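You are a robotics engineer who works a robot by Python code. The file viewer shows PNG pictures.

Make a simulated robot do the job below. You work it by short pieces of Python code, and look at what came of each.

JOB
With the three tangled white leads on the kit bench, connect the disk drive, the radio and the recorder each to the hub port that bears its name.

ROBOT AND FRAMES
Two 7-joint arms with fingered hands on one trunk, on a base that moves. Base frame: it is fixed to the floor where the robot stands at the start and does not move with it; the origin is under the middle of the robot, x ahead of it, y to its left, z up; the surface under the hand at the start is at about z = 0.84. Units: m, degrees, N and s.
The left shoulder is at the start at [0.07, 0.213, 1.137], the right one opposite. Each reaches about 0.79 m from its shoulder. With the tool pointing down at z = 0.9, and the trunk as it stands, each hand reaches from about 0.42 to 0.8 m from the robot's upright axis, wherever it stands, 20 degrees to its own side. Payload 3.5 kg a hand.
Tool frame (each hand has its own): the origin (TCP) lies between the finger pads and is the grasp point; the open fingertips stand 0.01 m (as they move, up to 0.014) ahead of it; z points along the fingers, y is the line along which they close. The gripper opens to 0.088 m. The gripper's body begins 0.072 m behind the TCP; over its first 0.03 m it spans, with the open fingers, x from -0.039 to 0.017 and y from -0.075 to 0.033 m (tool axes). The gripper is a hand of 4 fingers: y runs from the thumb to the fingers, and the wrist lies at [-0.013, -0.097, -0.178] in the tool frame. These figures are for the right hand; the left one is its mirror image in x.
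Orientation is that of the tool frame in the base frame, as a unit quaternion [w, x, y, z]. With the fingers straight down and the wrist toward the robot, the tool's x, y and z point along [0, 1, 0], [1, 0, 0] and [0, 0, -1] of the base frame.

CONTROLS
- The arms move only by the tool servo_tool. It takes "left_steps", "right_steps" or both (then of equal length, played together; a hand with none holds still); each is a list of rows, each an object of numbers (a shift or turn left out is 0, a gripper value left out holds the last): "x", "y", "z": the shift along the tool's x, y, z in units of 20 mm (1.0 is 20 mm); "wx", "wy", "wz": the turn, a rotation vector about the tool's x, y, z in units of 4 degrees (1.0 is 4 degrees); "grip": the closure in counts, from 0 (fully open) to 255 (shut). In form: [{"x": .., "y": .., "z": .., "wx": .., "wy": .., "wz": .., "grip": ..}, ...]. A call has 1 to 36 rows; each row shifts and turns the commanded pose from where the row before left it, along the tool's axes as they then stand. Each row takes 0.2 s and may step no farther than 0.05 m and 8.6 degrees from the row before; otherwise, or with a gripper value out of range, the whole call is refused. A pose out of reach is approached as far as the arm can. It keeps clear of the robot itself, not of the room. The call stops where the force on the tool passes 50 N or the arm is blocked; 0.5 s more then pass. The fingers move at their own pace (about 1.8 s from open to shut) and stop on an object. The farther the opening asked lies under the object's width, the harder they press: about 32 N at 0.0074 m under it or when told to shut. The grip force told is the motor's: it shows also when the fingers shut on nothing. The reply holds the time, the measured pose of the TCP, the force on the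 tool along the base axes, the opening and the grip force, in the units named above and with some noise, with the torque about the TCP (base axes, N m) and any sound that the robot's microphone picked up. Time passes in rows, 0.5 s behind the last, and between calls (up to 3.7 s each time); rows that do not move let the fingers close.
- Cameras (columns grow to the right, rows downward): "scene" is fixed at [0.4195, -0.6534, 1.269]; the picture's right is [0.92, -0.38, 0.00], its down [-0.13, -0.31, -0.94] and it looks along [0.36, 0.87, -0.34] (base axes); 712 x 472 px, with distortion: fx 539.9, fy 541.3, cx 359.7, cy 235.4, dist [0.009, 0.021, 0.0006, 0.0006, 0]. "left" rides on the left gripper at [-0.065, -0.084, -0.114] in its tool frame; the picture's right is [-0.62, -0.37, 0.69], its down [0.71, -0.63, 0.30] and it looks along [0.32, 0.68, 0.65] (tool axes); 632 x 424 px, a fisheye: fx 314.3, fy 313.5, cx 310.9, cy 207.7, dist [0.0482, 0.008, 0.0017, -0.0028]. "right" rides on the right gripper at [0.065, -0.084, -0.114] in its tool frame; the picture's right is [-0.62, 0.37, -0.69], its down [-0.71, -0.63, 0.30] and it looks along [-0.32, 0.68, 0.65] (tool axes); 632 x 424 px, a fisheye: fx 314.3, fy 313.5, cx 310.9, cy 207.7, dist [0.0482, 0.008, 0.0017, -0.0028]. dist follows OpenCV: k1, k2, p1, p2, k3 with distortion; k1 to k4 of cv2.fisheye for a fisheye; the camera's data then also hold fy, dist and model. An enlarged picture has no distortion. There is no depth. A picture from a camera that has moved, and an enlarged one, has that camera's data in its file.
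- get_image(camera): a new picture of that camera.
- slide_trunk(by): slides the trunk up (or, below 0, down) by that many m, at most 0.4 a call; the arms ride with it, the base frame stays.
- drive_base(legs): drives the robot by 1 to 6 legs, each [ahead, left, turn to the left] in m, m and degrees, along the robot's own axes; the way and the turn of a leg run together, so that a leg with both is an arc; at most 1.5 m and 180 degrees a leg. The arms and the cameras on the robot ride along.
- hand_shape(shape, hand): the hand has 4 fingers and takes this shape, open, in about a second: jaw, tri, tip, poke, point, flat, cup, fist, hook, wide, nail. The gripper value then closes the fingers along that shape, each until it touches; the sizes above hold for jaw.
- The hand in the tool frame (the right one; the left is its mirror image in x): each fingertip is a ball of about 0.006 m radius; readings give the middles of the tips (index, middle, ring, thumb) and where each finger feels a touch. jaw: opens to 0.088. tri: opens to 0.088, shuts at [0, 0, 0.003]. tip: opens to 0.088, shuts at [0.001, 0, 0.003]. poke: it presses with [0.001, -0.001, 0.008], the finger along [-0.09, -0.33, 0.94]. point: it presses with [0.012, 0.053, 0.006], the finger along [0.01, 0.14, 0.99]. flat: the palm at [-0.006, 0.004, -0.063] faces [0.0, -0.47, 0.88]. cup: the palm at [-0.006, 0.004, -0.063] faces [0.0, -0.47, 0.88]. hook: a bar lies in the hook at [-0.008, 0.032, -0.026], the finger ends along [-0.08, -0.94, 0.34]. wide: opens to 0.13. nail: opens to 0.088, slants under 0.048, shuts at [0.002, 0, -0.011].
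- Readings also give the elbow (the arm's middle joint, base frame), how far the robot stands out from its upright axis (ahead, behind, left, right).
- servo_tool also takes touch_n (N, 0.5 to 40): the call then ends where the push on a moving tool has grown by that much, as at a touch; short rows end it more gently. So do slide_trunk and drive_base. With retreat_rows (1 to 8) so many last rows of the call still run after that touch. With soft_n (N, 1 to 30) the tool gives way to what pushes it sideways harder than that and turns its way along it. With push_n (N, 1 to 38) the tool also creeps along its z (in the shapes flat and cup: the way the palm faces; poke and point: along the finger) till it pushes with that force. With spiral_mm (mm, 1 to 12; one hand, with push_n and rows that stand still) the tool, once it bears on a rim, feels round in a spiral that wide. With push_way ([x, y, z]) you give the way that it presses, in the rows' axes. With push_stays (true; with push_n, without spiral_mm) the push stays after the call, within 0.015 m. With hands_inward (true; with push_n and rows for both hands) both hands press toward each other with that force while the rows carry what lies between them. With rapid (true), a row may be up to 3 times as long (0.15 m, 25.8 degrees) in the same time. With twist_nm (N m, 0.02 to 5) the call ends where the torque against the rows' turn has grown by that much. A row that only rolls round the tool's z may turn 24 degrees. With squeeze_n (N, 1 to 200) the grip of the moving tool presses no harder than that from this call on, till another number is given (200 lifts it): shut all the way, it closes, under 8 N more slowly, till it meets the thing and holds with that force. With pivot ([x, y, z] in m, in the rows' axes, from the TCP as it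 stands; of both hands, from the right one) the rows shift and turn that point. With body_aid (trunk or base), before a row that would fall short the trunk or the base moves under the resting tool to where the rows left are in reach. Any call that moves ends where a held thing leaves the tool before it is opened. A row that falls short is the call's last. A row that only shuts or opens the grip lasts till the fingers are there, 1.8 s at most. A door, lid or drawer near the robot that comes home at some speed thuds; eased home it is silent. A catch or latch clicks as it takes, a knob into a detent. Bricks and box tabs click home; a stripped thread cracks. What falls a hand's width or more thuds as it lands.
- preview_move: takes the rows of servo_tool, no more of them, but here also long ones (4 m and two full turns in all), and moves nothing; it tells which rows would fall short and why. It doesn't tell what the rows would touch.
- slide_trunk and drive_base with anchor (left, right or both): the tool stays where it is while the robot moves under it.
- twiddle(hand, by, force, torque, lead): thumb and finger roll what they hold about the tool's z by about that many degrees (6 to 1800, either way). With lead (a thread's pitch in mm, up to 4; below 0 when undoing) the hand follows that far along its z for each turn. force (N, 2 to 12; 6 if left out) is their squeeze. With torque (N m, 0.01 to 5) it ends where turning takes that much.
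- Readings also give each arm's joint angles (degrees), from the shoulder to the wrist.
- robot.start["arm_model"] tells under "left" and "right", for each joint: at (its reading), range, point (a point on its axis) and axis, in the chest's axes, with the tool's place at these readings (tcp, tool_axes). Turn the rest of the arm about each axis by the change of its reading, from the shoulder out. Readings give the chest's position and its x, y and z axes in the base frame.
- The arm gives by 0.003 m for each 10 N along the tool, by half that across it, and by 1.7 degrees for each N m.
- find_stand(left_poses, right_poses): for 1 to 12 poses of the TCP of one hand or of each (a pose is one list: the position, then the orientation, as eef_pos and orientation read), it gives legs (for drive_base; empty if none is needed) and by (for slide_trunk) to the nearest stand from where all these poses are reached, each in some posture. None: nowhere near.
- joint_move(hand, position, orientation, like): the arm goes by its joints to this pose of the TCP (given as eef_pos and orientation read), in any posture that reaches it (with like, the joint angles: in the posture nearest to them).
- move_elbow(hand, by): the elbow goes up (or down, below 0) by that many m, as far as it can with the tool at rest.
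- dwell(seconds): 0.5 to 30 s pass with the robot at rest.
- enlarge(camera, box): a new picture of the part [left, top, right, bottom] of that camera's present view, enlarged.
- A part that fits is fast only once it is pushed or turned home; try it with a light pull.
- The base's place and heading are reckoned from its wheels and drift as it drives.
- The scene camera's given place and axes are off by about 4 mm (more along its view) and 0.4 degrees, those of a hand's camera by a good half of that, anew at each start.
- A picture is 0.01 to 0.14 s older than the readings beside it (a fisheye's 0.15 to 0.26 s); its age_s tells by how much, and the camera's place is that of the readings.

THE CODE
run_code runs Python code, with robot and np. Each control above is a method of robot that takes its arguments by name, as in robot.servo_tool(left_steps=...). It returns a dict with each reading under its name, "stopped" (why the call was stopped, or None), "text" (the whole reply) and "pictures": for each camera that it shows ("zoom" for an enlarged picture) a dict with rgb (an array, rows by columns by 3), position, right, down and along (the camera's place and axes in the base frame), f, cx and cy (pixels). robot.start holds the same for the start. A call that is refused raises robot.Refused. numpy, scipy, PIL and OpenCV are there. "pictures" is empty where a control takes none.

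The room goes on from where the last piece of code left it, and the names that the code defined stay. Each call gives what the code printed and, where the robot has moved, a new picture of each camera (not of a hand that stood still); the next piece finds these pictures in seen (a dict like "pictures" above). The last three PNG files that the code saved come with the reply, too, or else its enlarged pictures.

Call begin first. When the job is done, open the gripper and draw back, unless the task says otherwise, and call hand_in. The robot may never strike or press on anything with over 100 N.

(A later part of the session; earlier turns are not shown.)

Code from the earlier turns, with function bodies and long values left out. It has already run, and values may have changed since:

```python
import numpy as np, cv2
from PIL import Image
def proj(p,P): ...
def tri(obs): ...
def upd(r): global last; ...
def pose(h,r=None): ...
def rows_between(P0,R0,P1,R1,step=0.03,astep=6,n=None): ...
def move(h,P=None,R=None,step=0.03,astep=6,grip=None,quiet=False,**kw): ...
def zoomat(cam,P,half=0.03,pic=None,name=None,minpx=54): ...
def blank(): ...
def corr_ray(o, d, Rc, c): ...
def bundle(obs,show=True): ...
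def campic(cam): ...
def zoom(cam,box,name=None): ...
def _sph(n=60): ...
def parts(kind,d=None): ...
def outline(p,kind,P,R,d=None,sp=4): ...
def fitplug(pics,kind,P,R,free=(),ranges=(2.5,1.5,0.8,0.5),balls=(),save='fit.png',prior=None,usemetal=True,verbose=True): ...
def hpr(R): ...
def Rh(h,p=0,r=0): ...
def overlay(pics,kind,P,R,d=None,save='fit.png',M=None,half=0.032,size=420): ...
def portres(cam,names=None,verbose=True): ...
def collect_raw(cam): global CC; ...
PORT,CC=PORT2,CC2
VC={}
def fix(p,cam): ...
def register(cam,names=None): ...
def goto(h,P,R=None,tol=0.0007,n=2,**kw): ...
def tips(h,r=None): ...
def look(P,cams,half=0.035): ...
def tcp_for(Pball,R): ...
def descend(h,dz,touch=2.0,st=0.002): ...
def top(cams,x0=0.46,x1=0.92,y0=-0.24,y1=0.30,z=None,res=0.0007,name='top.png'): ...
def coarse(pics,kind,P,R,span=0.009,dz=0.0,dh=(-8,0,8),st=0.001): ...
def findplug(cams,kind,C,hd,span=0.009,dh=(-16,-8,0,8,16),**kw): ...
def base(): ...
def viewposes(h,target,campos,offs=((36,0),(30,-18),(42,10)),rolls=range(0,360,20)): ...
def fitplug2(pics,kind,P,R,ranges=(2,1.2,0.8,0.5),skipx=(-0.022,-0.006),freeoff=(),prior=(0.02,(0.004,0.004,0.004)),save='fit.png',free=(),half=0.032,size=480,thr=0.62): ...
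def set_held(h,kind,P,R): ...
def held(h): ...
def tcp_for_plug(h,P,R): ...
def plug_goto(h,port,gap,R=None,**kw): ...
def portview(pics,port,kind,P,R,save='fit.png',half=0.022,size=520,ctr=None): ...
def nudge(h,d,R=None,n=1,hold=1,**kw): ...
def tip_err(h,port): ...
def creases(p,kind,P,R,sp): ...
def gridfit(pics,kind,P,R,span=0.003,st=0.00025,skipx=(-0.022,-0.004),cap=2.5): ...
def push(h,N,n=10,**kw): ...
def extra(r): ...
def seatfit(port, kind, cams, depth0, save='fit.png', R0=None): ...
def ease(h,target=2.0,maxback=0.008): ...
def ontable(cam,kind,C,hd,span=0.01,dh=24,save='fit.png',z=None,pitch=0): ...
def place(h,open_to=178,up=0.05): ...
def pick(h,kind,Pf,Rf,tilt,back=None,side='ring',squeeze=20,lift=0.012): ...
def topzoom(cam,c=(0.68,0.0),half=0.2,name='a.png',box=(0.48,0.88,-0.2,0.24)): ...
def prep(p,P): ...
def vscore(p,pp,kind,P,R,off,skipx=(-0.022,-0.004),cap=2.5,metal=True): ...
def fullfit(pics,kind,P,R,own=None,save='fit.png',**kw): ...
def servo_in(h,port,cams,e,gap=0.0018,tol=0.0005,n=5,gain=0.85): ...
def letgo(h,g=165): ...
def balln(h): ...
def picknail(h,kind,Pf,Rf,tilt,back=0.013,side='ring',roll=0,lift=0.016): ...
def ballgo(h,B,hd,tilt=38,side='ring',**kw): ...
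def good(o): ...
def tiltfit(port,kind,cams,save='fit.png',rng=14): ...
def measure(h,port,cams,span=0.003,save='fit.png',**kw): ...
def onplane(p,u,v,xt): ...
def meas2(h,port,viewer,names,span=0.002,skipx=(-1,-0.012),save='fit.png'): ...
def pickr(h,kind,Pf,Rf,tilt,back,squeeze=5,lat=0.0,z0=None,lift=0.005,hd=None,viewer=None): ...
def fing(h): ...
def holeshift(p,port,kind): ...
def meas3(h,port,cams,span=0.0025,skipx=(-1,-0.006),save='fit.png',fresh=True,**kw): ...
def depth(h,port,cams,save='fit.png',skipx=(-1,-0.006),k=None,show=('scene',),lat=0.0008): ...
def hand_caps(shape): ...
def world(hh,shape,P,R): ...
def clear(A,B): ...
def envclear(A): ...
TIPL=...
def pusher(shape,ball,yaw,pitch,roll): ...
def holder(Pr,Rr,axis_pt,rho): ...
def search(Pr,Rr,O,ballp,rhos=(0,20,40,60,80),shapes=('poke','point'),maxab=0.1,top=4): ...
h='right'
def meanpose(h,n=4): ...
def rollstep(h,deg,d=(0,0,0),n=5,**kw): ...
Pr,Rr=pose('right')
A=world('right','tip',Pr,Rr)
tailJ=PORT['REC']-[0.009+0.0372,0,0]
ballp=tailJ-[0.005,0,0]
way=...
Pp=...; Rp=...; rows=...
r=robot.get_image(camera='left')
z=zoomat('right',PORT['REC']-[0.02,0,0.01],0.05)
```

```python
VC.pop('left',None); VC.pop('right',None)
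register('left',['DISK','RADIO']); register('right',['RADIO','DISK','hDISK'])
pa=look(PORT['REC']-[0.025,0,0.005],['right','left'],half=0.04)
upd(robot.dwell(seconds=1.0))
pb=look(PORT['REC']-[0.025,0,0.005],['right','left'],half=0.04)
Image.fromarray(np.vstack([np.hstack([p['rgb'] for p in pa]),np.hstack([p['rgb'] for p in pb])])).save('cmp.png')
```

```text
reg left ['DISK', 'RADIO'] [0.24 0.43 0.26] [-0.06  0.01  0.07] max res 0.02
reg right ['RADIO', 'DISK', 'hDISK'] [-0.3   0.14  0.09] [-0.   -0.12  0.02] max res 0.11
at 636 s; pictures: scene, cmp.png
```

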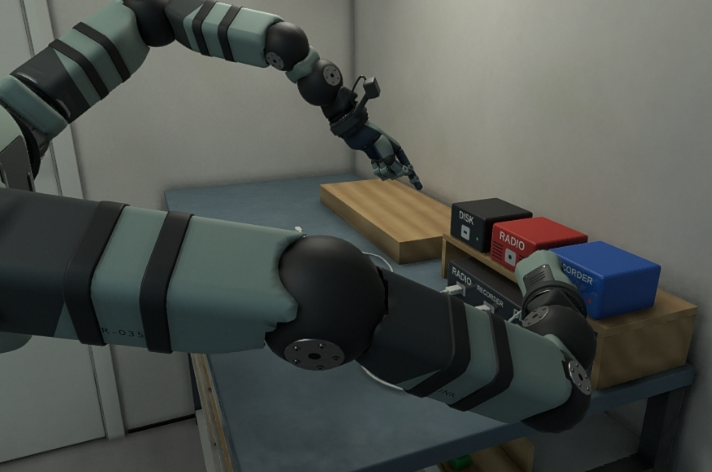

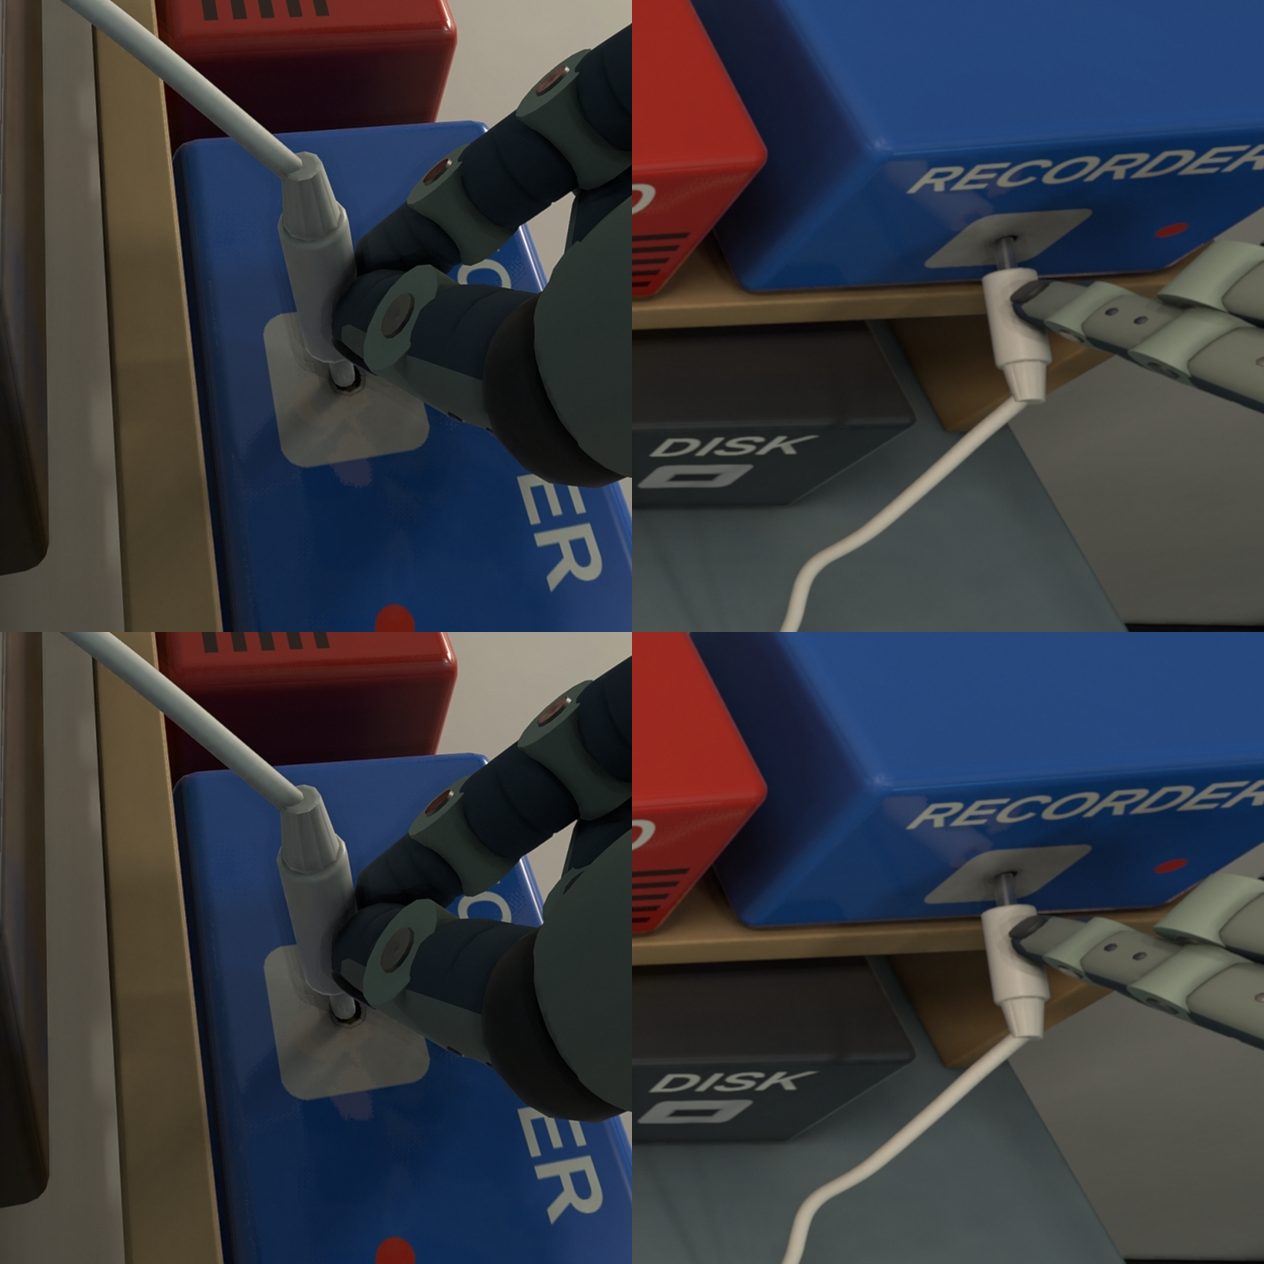

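```python
def locreg(p,O,uv):
    d=np.array(uv)-proj(p,O)[0]; print('  shift px',np.round(d,1)); return dict(p,cx=p['cx']+d[0],cy=p['cy']+d[1])
O=PORT['REC']; pr=locreg(pa[0],O,(349,380)); pl=locreg(pa[1],O,(374,240))
T,r=tri([(pr,303,165),(pl,396,401)]); print(np.round((T-O)*1000,1),r,np.linalg.norm(T-O))
d=(O-T)/np.linalg.norm(O-T); hd=np.degrees(np.arctan2(d[1],d[0])); pt=np.degrees(np.arcsin(d[2])); print(hd,pt,Rh(hd,pt)[:,0],d)
Pj,Rj=fullfit([pr,pl],'J',T+d*0.0372,Rh(hd,pt),skipx=(-0.02,-0.006))
Pt,Rt=pose('right'); print('axis pt b=15 in tool',np.round(Rt.T@(Pj-Rj[:,0]*0.015-Pt)*1000,1),'dir',np.round(Rt.T@Rj[:,0],2))
print('tips in plug frame',np.round((tips('right')[[0,3]]-Pj)@Rj*1000,1))
```

```text
shift px [3.2 1.5]
  shift px [ 1.7 -0. ]
[-44.8   7.3  -9.9] [0.2, 0.2] 0.04647167291096604
-9.220615366487877 12.346490682692078 [ 0.9642 -0.1565  0.2138] [ 0.9642 -0.1565  0.2138]
P [ 0.9198 -0.1531  0.9502] hpr [-4.6 12.3 -1. ] score 0.56
axis pt b=15 in tool [ 9.  -0.8  7.3] dir [-0.76  0.05  0.65]
tips in plug frame [[-11.   -1.6   9.8]
 [-11.   -8.5   6.6]]
at 636 s; pictures: fit.png
```

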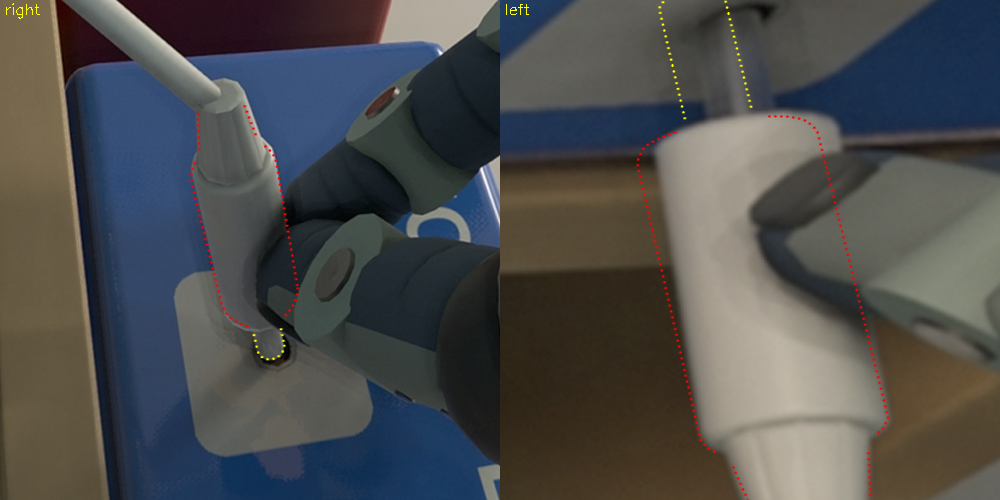

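```python
Rj=Rh(hd,pt); Pj=T+d*0.0372
Pt,Rt=pose(h); move(h,Pt-Rt[:,0]*0.001-Rt[:,2]*0.001,quiet=True)
upd(robot.servo_tool(right_steps=[{'grip':203},{},{}])); fing(h)
Pt,Rt=pose(h); Bt=Pj-Rj[:,0]*0.0165; mid=tips(h)[[0,3]].mean(0); print('move',np.round((Bt-mid)*1000,1))
nudge(h,Bt-mid,n=6,touch_n=1.5); upd(robot.dwell(seconds=0.6)); fing(h)
print('tips in plug frame',np.round((tips('right')[[0,3]]-Pj)@Rj*1000,1),'mid',np.round((tips('right')[[0,3]].mean(0)-Pj)@Rj*1000,1))
VC.pop('right',None); register('right',['RADIO','DISK','hDISK'])
pa=look(PORT['REC']-[0.025,0,0.005],['right','left'],half=0.04)
def marks(pics,pts,save='fit.png',line=None):
    t=[]
    for p in pics:
        im=np.clip((p['rgb']/255.)**0.75*255,0,255).astype(np.uint8).copy()
        for X,col in pts:
            u,v=proj(p,X)[0]; cv2.circle(im,(int(round(u)),int(round(v))),3,col,-1)
        if line is not None:
            for a in np.linspace(0,1,30):
                u,v=proj(p,line[0]*(1-a)+line[1]*a)[0]; cv2.circle(im,(int(round(u)),int(round(v))),1,(255,255,0),-1)
        if im.shape[0]!=632: im=np.vstack([im,np.zeros((632-im.shape[0],im.shape[1],3),np.uint8)])
        t.append(im)
    Image.fromarray(np.hstack(t)).save(save)
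tp=tips(h); marks(pa,[(tp[0],(255,0,0)),(tp[3],(255,0,0)),(tp[[0,3]].mean(0),(255,0,255)),(O,(0,255,0))],line=(T,O))
```

```text
gf 0.0 open 0.0206 index [ 0.  14.9  2.8] thumb [ -0.6 -16.    2. ] touch None F [-0.16, 0.28, -0.11]
move [-0.2  4.8 -9.3]
  moved mm [ -1.8   5.6 -10.7] asked [-0.2  4.8 -9.3] F [0.3, -0.1, -0.1] chest z 1.1378 
   gf 0.1 open 0.0206 index [ 0.  14.9  2.8] thumb [ -0.6 -16.    2. ] touch None F [0.3, 0.08, -0.01]
tips in plug frame [[-18.6  13.    8.2]
 [-18.1 -12.1  -9.9]] mid [-18.4   0.5  -0.8]
reg right ['RADIO', 'DISK', 'hDISK'] [-0.13  0.01  0.98] [-0.13 -0.1   0.01] max res 0.08
at 642 s; pictures: scene, right, fit.png
```

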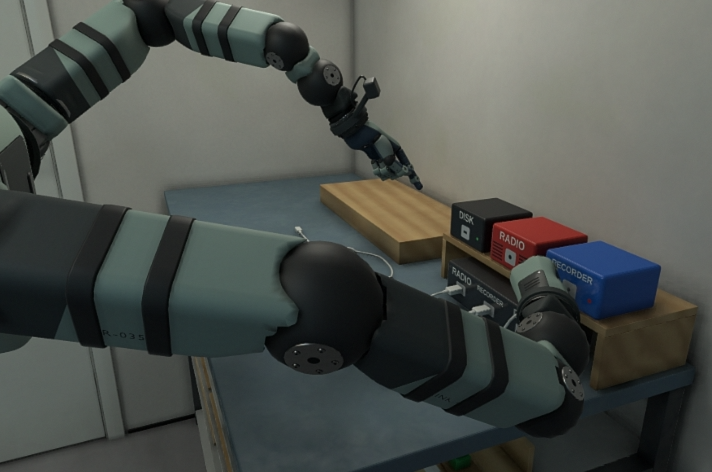

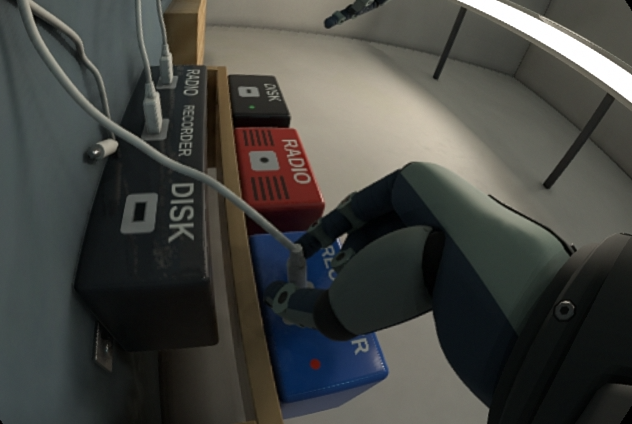

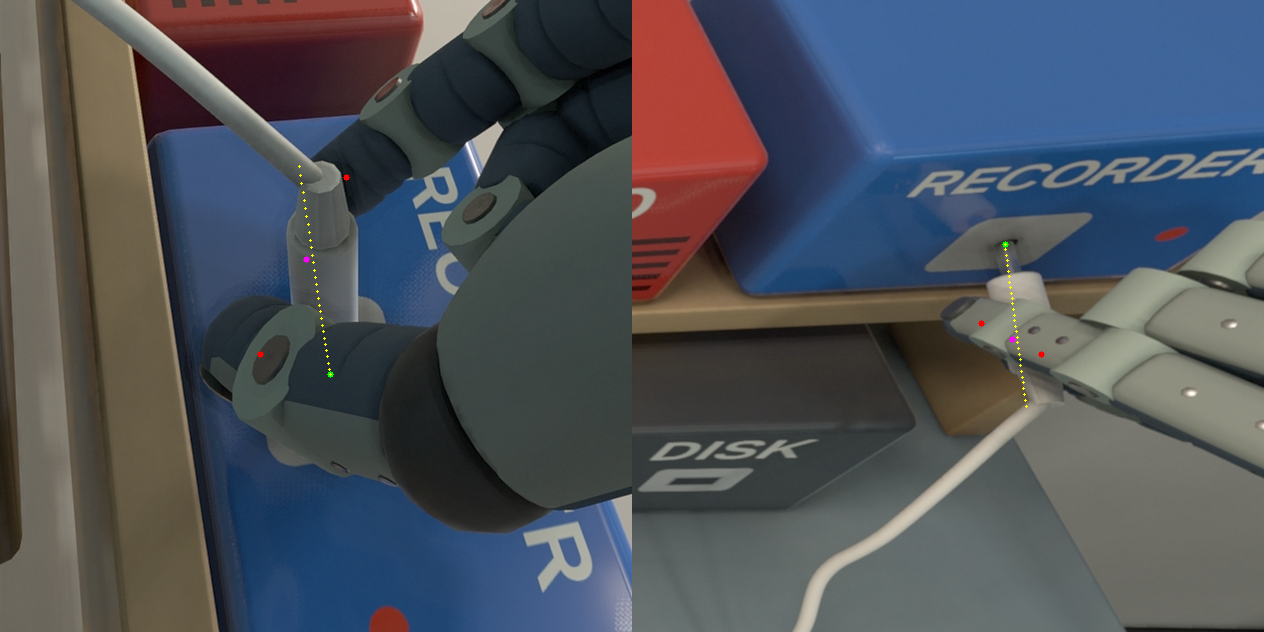

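```python
pr=pa[0]; pl=locreg(pa[1],O,(374,240))
T,r=tri([(pr,320,178),(pl,415,398)]); print(np.round((T-O)*1000,1),r,np.linalg.norm(T-O))
d=(O-T)/np.linalg.norm(O-T); hd=np.degrees(np.arctan2(d[1],d[0])); pt=np.degrees(np.arcsin(d[2])); print(hd,pt)
Rj=Rh(hd,pt); Pj=T+d*0.0372
Bt=Pj-Rj[:,0]*0.0165; mid=tips(h)[[0,3]].mean(0); print('move',np.round((Bt-mid)*1000,1))
nudge(h,Bt-mid,n=3,touch_n=1.5); upd(robot.dwell(seconds=0.6)); fing(h)
print('tips in plug frame',np.round((tips('right')[[0,3]]-Pj)@Rj*1000,1),'mid',np.round((tips('right')[[0,3]].mean(0)-Pj)@Rj*1000,1))
VC.pop('right',None); register('right',['RADIO','DISK','hDISK'])
pa=look(PORT['REC']-[0.025,0,0.005],['right','left'],half=0.04)
tp=tips(h); marks(pa,[(tp[0],(255,0,0)),(tp[3],(255,0,0)),(tp[[0,3]].mean(0),(255,0,255)),(O,(0,255,0))],line=(T,O))
```

```text
shift px [ 1.5 -4.1]
[-45.2   4.9  -7.7] [0.1, 0.1] 0.04610622416090084
-6.1305166886815785 9.675854326212914
move [ 1.5 -2.1  2.5]
  moved mm [ 3.8 -2.   3.3] asked [ 1.5 -2.1  2.5] F [0.0, 0.4, 0.1] chest z 1.1378 
   gf 0.0 open 0.0206 index [ 0.  14.9  2.8] thumb [ -0.6 -16.    2. ] touch None F [-0.11, -0.25, -0.19]
tips in plug frame [[-14.1  13.    9.4]
 [-14.1 -12.3  -8.5]] mid [-14.1   0.3   0.5]
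reg right ['RADIO', 'DISK', 'hDISK'] [-0.52  0.55  0.66] [-0.1  -0.03  0.07] max res 0.1
at 643 s; pictures: scene, fit.png
```

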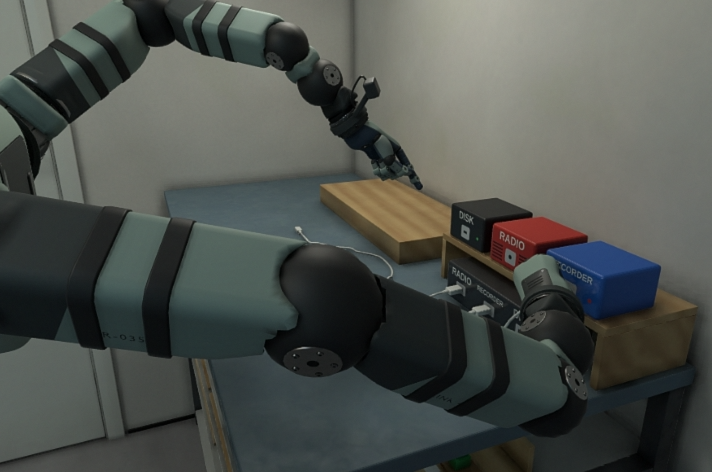

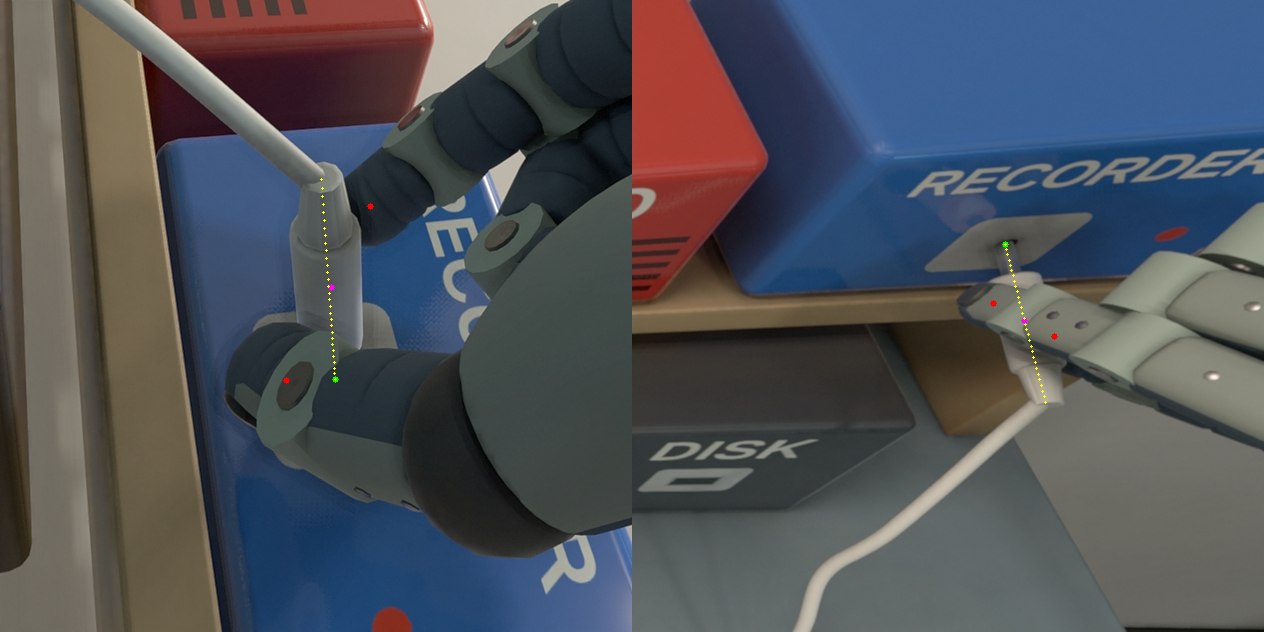

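```python
upd(robot.servo_tool(right_steps=[{'grip':255},{},{}],squeeze_n=5)); fing(h)
nudge(h,[-0.0003,-0.0024,0.0036],n=5,touch_n=2); upd(robot.dwell(seconds=0.6)); fing(h)
VC.pop('right',None); register('right',['RADIO','DISK','hDISK'])
pa=look(PORT['REC']-[0.025,0,0.005],['right','left'],half=0.04)
tp=tips(h); marks(pa,[(tp[[0,3]].mean(0),(255,0,255)),(O,(0,255,0))],line=(O-[0.0462,0,0],O))
```

```text
gf 5.2 open 0.008 index [0.7 8.1 2.8] thumb [  0.6 -10.4   1.5] touch [[0.5, 4.2, 3.4], None, None, [0.0, -4.9, 1.5]] F [-0.16, 0.09, 0.22]
  moved mm [-1.5 -3.4  2.2] asked [-0.3 -2.4  3.6] F [-0.2, -0.5, -0.8] chest z 1.1378 
   gf 4.9 open 0.008 index [0.7 8.1 2.8] thumb [ 0.2 -9.1  1.5] touch [[0.8, 3.7, 2.3], None, None, [0.9, -4.5, 1.3]] F [-0.39, 0.33, -0.49]
reg right ['RADIO', 'DISK', 'hDISK'] [-0.55  0.22  0.15] [-0.05 -0.06  0.03] max res 0.04
at 647 s; pictures: scene, right, fit.png
```

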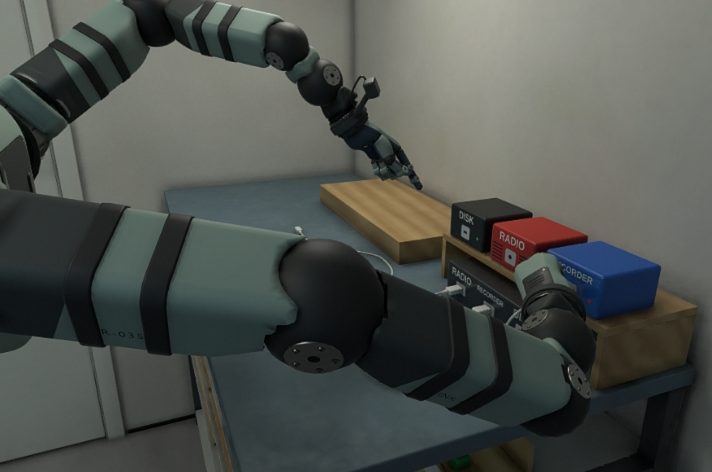

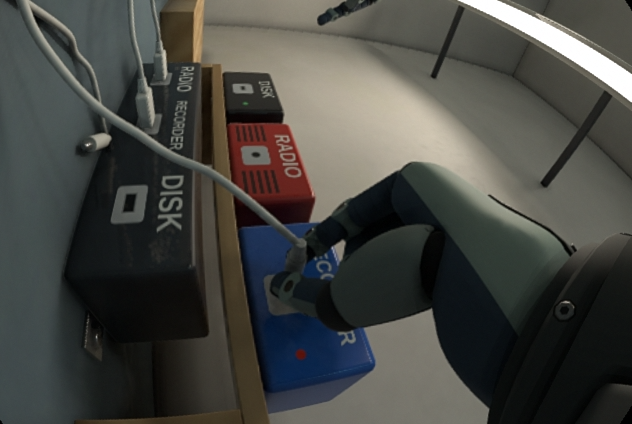

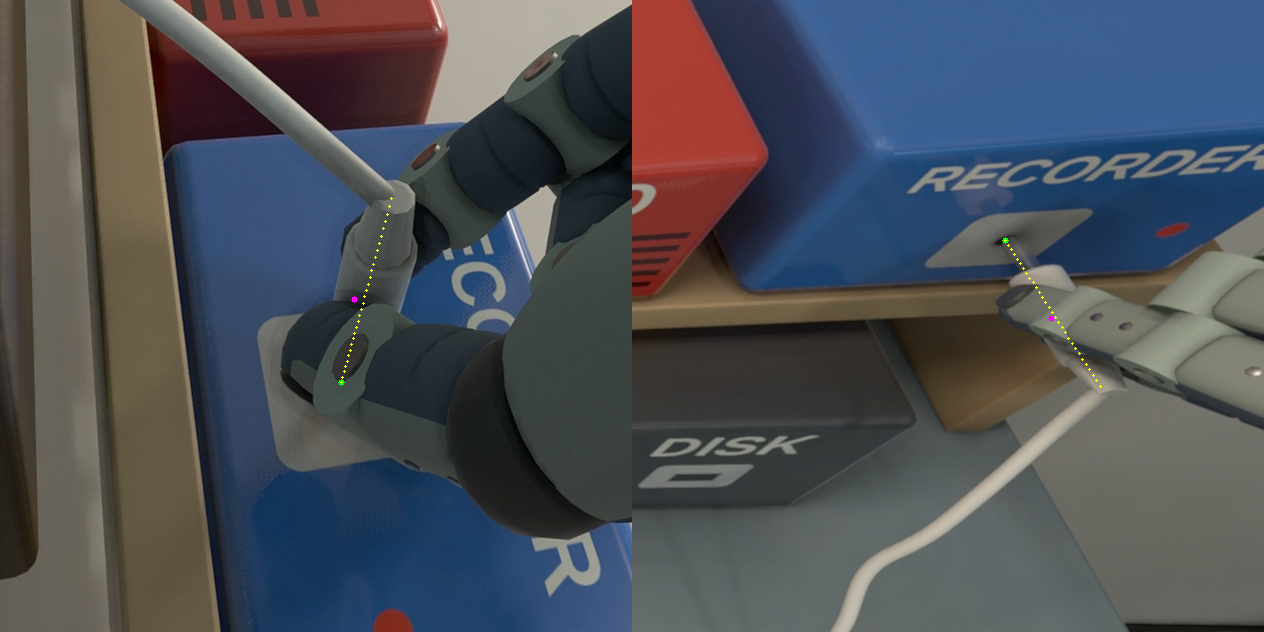

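```python
TIPL['point']=(np.array([-0.0107,0.0488,0.002]),np.array([-0.01,0.14,0.99]))
tailJ=O-[0.0465,0,0]; ballp=tailJ-[0.005,0,0]
way=[pusher('point',ballp+d,-5,0,0) for d in ([-0.09,0.17,0.09],[-0.075,0.06,0.035],[-0.05,0.012,0.005])]
for (P,R),st in zip(way,(0.03,0.02,0.01)):
    r=move('left',P,R,step=st,astep=7); extra(r); fing('right')
    if r['stopped'] or r.get('right_touch') is None: break
upd(robot.dwell(seconds=0.6)); print(np.round(tips('left'),4),last['chest position'])
VC.pop('right',None); VC.pop('left',None)
pa=look(O-[0.05,0,0.0],['right','left'],half=0.06)
marks(pa,[(tips('left')[0],(255,0,0)),(O,(0,255,0))],line=(O-[0.0462,0,0],O))
```

```text
left pos [0.784, 0.0626, 1.0535] F [1.4, 0.3, 0.0] open 0.0 gf 0.1 q [127.5, 3.8, -1.9, 111.5, -70.7, 49.3, -156.2] stop None
  err mm [ 0.9  0.  -0.1] deg 0.22
   gf 4.6 open 0.0081 index [0.7 8.1 2.8] thumb [ 0.2 -9.1  1.5] touch [[0.3, 3.6, 3.5], None, None, [-0.2, -4.3, 1.9]] F [-1.0, -1.0, -0.6]
left pos [0.7957, -0.048, 0.9971] F [0.9, 0.1, -0.8] open 0.0 gf 0.0 q [117.1, -5.8, 14.0, 99.0, -47.9, 59.2, -143.8] stop None
  err mm [-2.4 -0.6 -1.5] deg 0.57
   gf 4.9 open 0.0081 index [0.7 8.1 2.8] thumb [ 0.2 -9.1  1.5] touch [[0.3, 3.9, 2.9], None, None, [0.5, -4.9, 2.9]] F [0.0, 1.0, -1.1]
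left pos [0.823, -0.0976, 0.9698] F [0.2, -0.6, 0.4] open 0.0 gf 0.1 q [108.5, -8.9, 21.2, 84.5, -33.9, 55.7, -137.4] stop None
  err mm [-0.1 -2.2  1.2] deg 0.39
   gf 5.3 open 0.0081 index [0.7 8.1 2.8] thumb [ 0.2 -9.1  1.5] touch [[0.1, 3.4, 3.4], None, None, [0.2, -4.6, 2.1]] F [0.1, 0.5, -0.5]
[[ 0.8285 -0.1457  0.9598]
 [ 0.7744 -0.0933  0.9774]
 [ 0.7704 -0.0915  0.9909]
 [ 0.8033 -0.1245  0.9556]] [0.178, -0.0195, 1.1369]
at 658 s; pictures: scene, left, fit.png
```

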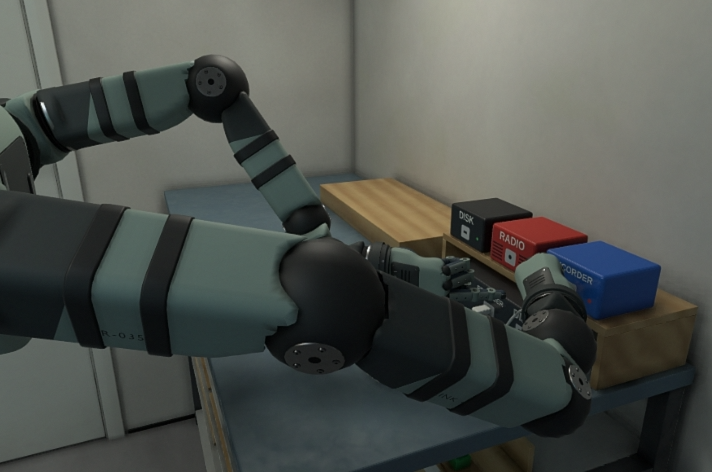

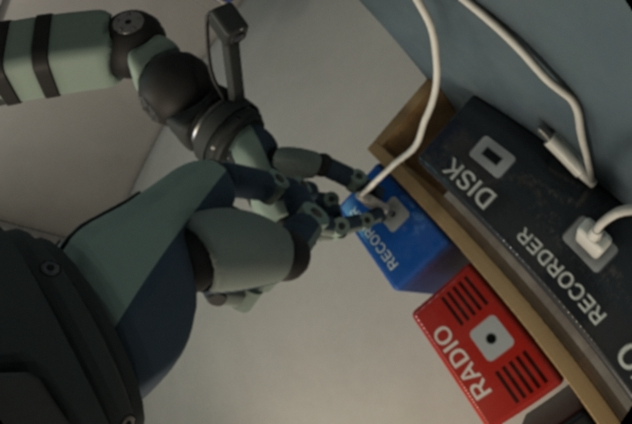

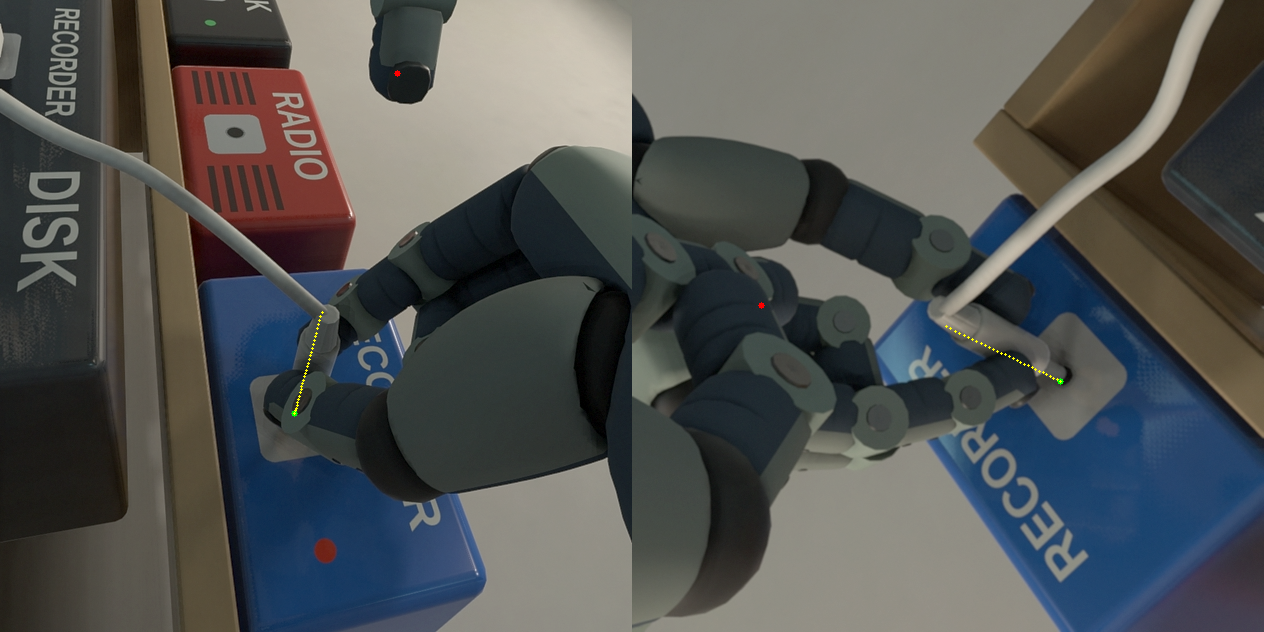

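```python
P,R=pusher('point',ballp+[-0.012,-0.001,0.001],-5,0,0)
r=move('left',P,R,step=0.004,touch_n=2); extra(r); upd(robot.dwell(seconds=0.6)); fing('right'); print(np.round((tips('left')[0]-O)*1000,1))
VC.pop('right',None); VC.pop('left',None); register('right',['RADIO','DISK','hDISK']); register('left',['RADIO','hDISK'])
pa=look(O-[0.05,0,0.0],['right','left'],half=0.03)
marks(pa,[(tips('left')[0],(255,0,0)),(O,(0,255,0))],line=(O-[0.0462,0,0],O))
```

```text
left pos [0.8604, -0.1053, 0.9649] F [-1.0, -0.2, -0.6] open 0.0 gf 0.0 q [102.9, -9.2, 23.7, 71.9, -28.4, 48.3, -134.4] stop None
  err mm [-0.7  3.1  0.3] deg 0.37
   gf 5.5 open 0.0081 index [0.7 8.1 2.8] thumb [ 0.2 -9.1  1.5] touch [[0.0, 4.4, 2.4], None, None, [-0.2, -5.1, 2.6]] F [-0.63, 0.62, -0.28]
[-64.4   0.2  -0.4]
reg right ['RADIO', 'DISK', 'hDISK'] [-0.35  0.37  0.37] [-0.01 -0.09 -0.01] max res 0.05
reg left ['RADIO', 'hDISK'] [-0.03  0.71  0.77] [-0.03 -0.04  0.04] max res 0.03
at 661 s; pictures: scene, left, fit.png
```

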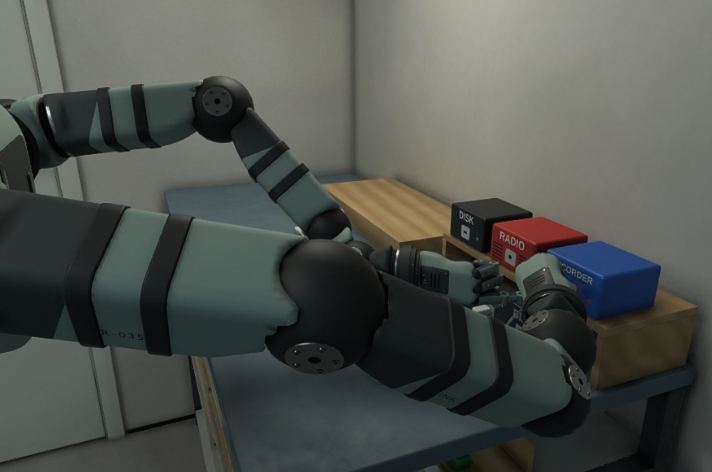

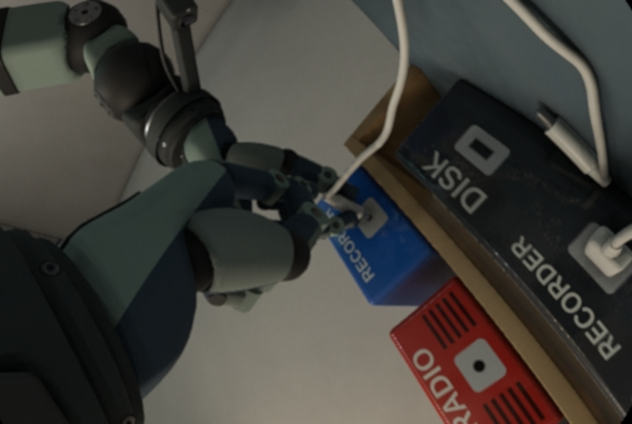

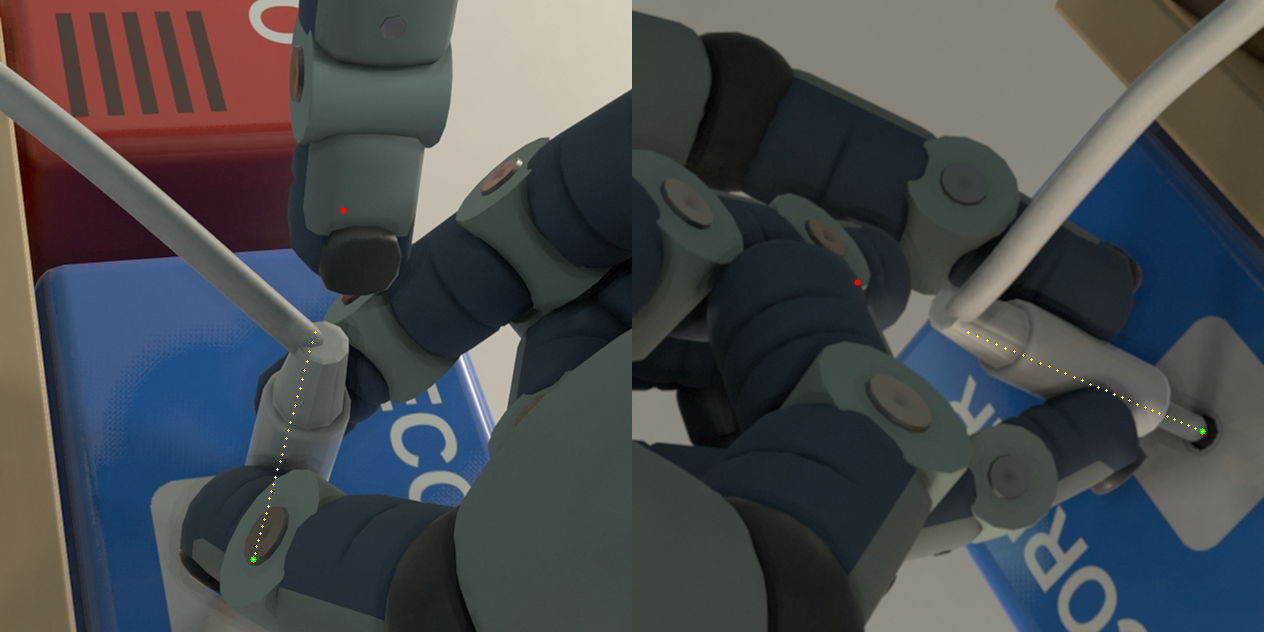

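```python
pr,pl=pa
T,r=tri([(pr,322,343),(pl,316,309)]); print('tail',np.round((T-O)*1000,1),r)
F,r=tri([(pr,352,220),(pl,226,279)]); print('ball',np.round((F-O)*1000,1),r,'rad',61*np.linalg.norm(F-pr['position'])/pr['f'],54*np.linalg.norm(F-pl['position'])/pl['f'])
H,r=tri([(pr,253,559),(pl,1207-632,432)]); print('hole',np.round((H-O)*1000,1),r)
print('reading',np.round((tips('left')[0]-O)*1000,1))
```

```text
tail [-48.1  -2.8  -0.3] [0.1, 0.1]
ball [-63.8  -0.7  -0. ] [0.4, 0.4] rad 0.0055606353510766916 0.005572761586006218
hole [ 0.5  0.2 -0.1] [0.2, 0.2]
reading [-64.4   0.2  -0.4]
at 661 s; pictures: none, as the robot has not moved
```

```python
nudge('right',[0.0015,0.0013,0.0002],n=3,touch_n=1.5)
nudge('left',[0.007,0.0006,0],n=5,touch_n=1.5); upd(robot.dwell(seconds=0.6)); fing('right')
def two(O,back=0.045,half=0.03,L=0.0462,names=(['RADIO','DISK','hDISK'],['RADIO','hDISK'])):
    VC.pop('right',None); VC.pop('left',None); register('right',names[0]); register('left',names[1])
    pa=look(O-[back,0,0.0],['right','left'],half=half)
    marks(pa,[(tips('left')[0],(255,0,0)),(O,(0,255,0))],line=(O-[L,0,0],O)); print('tip reading',np.round((tips('left')[0]-O)*1000,1)); return pa
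pa=two(O)
```

```text
moved mm [2.8 1.5 0.8] asked [1.5 1.3 0.2] F [-0.4, 0.5, -0.2] chest z 1.137 
  moved mm [7.6 1.1 0.5] asked [7.  0.6 0. ] F [0.1, 0.6, -0.3] chest z 1.137 
   gf 5.3 open 0.008 index [1.  8.1 2.7] thumb [  1.4 -10.4   1.7] touch [[0.4, 3.4, 2.7], None, None, [-0.4, -4.5, 2.4]] F [-1.73, 0.31, -0.27]
reg right ['RADIO', 'DISK', 'hDISK'] [0.16 1.33 0.06] [-0.08  0.02 -0.01] max res 0.05
reg left ['RADIO', 'hDISK'] [0.73 1.02 0.97] [-0.02  0.01  0.1 ] max res 0.07
tip reading [-56.9   1.3   0.5]
at 664 s; pictures: scene, left, fit.png
```

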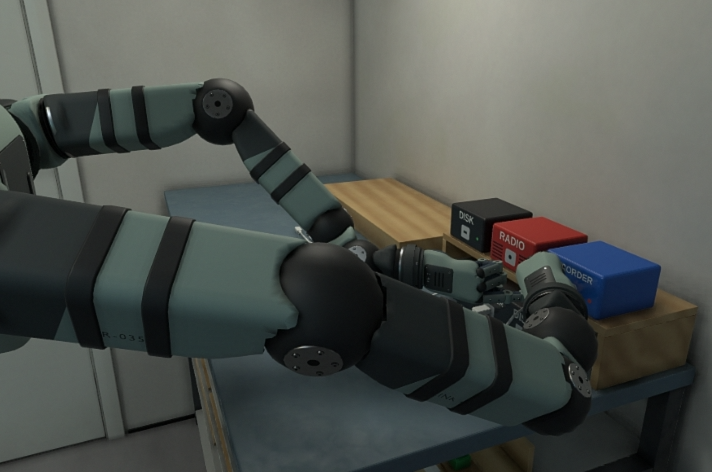

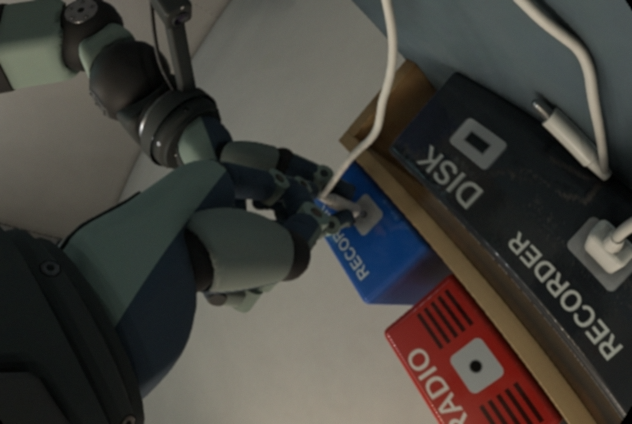

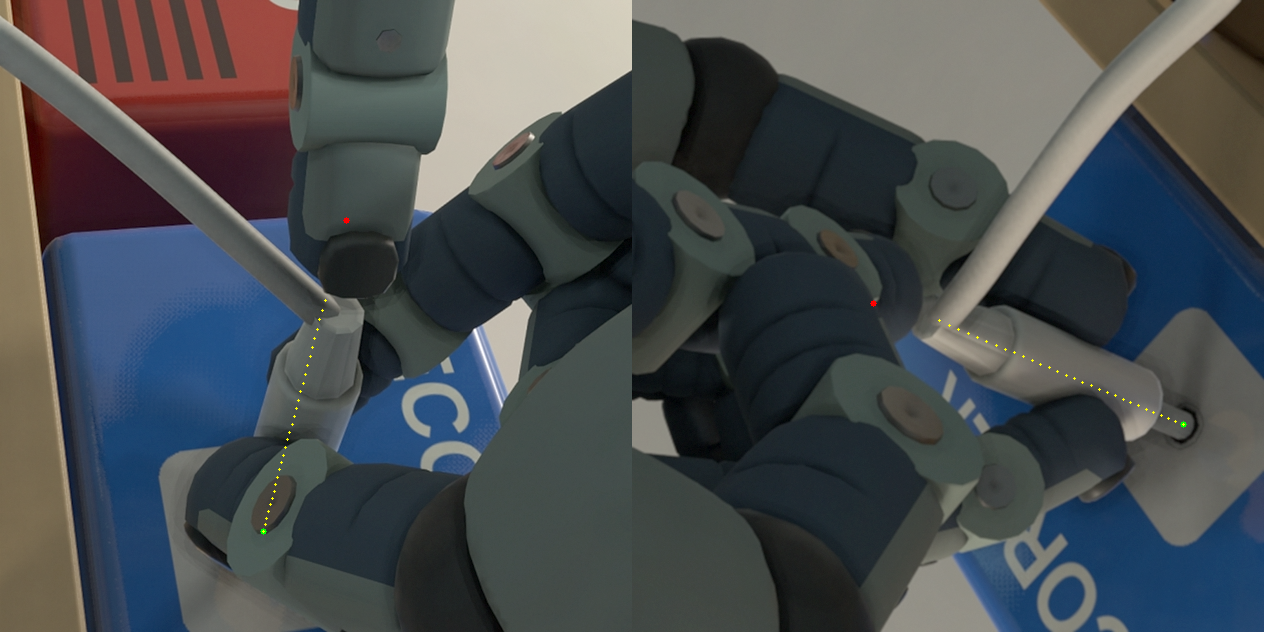

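```python
pr,pl=pa
T,r=tri([(pr,336,312),(pl,301,314)]); print('tail',np.round((T-O)*1000,1),r)
F,r=tri([(pr,350,225),(pl,236,291)]); print('ball',np.round((F-O)*1000,1),r)
print(last['left_mean force'],last['right_mean force'])
```

```text
tail [-46.   -1.5   0.5] [0.3, 0.3]
ball [-57.4   0.1   0.3] [0.3, 0.3]
[0.03, 0.04, -0.22] [-1.73, 0.31, -0.27]
at 664 s; pictures: none, as the robot has not moved
```

```python
nudge('left',[0.002,-0.0013,0.0001],n=2)
nudge('left',[0.008,0,0],n=10,touch_n=2); upd(robot.dwell(seconds=0.6)); fing('right'); print(last.get('left_touch'),last['left_fingertips'][0],last['left_mean force'])
pa=two(O)
```

```text
moved mm [ 0.7 -2.7 -0.1] asked [ 2.  -1.3  0.1] F [0.1, 0.8, -0.5] chest z 1.137 
  moved mm [8.6 2.7 1.5] asked [8. 0. 0.] F [-1.5, -0.7, 0.2] chest z 1.137 stopped in row 11 (left hand): the force on the tool changed by as much as was asked; the commanded pose now lies on the row's line, as far along as the tool got
   gf 5.2 open 0.0083 index [1.  8.1 2.7] thumb [  0.3 -10.    1.4] touch [[0.0, 3.3, 2.1], None, None, [-1.6, -5.2, 1.8]] F [-0.4, -0.21, -0.46]
[[-0.012, 0.0529, 0.0052], None, None, None] [-0.0119, 0.0532, -0.0006] [-1.83, -0.31, -0.37]
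reg right ['RADIO', 'DISK', 'hDISK'] [0.17 1.38 0.06] [-0.08  0.02 -0.02] max res 0.04
reg left ['RADIO', 'hDISK'] [ 0.53  0.54 -0.2 ] [-0.    0.05  0.09] max res 0.04
tip reading [-50.3  -3.4   0.7]
at 668 s; pictures: scene, left, fit.png
```

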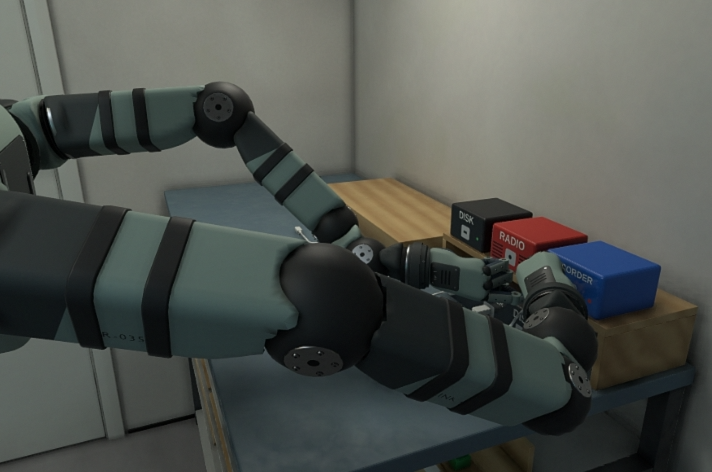

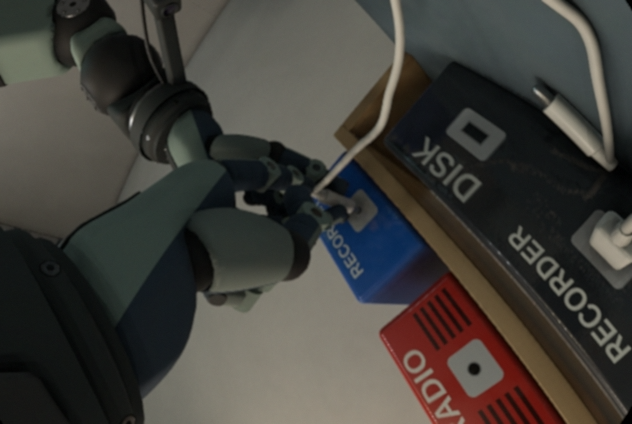

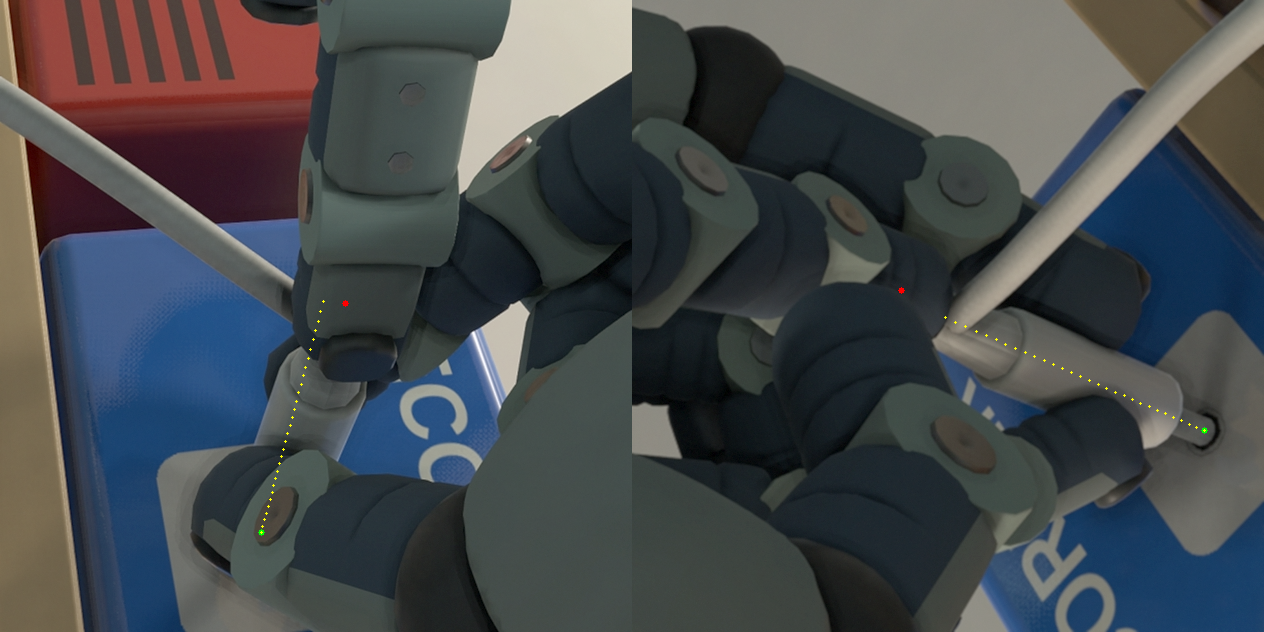

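```python
def lstat(): print('   left touch',last.get('left_touch'),'tip',last['left_fingertips'][0],'F',last.get('left_mean force'),last['left_wrist_force'],'ball-O',np.round((tips('left')[0]-O)*1000,1))
nudge('left',[0.0005,0.002,-0.0003],n=3); lstat()
push('right',1.5,n=4,push_stays=True); fing('right')
push('left',6,n=8); lstat(); fing('right')
pa=two(O)
```

```text
moved mm [0.6 2.  0.3] asked [ 0.5  2.  -0.3] F [-2.5, -0.6, 0.3] chest z 1.137 
   left touch [[-0.0119, 0.0537, 0.004], None, None, None] tip [-0.0112, 0.0524, -0.0007] F None [-2.5, -0.6, 0.3] ball-O [-50.   -0.6   1.7]
  moved mm [ 0.4 -0.1 -0.2]
right pos [0.9059, -0.1571, 0.9545] F [-2.0, 2.2, -0.1] open 0.0084 gf 5.3 q [84.5, 21.6, 30.7, 33.7, -59.5, -12.3, -87.1] stop None
   gf 5.3 open 0.0084 index [1.  8.1 2.7] thumb [ 0.4 -8.7  1.4] touch [[0.3, 5.1, 2.8], None, None, [0.2, -3.8, 1.6]] F [-0.66, 2.21, -0.6]
  moved mm [ 3.7  0.  -0.9]
left pos [0.8805, -0.1045, 0.9649] F [-3.8, -1.2, -0.7] open 0.0 gf 0.0 q [100.8, -9.5, 22.8, 65.4, -27.5, 43.8, -131.9] stop None
   left touch [[-0.0121, 0.053, 0.0044], None, None, None] tip [-0.0121, 0.053, 0.0] F [-3.49, -0.96, 0.49] [-3.8, -1.2, -0.7] ball-O [-46.1  -1.4  -0.1]
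   gf 4.5 open 0.0084 index [1.  8.1 2.7] thumb [ 0.4 -8.7  1.4] touch [[0.8, 6.0, 2.4], None, None, [0.3, -5.1, 2.3]] F [0.15, 1.86, -0.65]
reg right ['RADIO', 'DISK', 'hDISK'] [ 0.28 -0.4  -0.06] [0.03 0.04 0.  ] max res 0.03
reg left ['RADIO', 'hDISK'] [0.08 0.95 0.17] [-0.06 -0.    0.06] max res 0.02
tip reading [-46.1  -1.4  -0.1]
at 673 s; pictures: scene, right, left, fit.png
```

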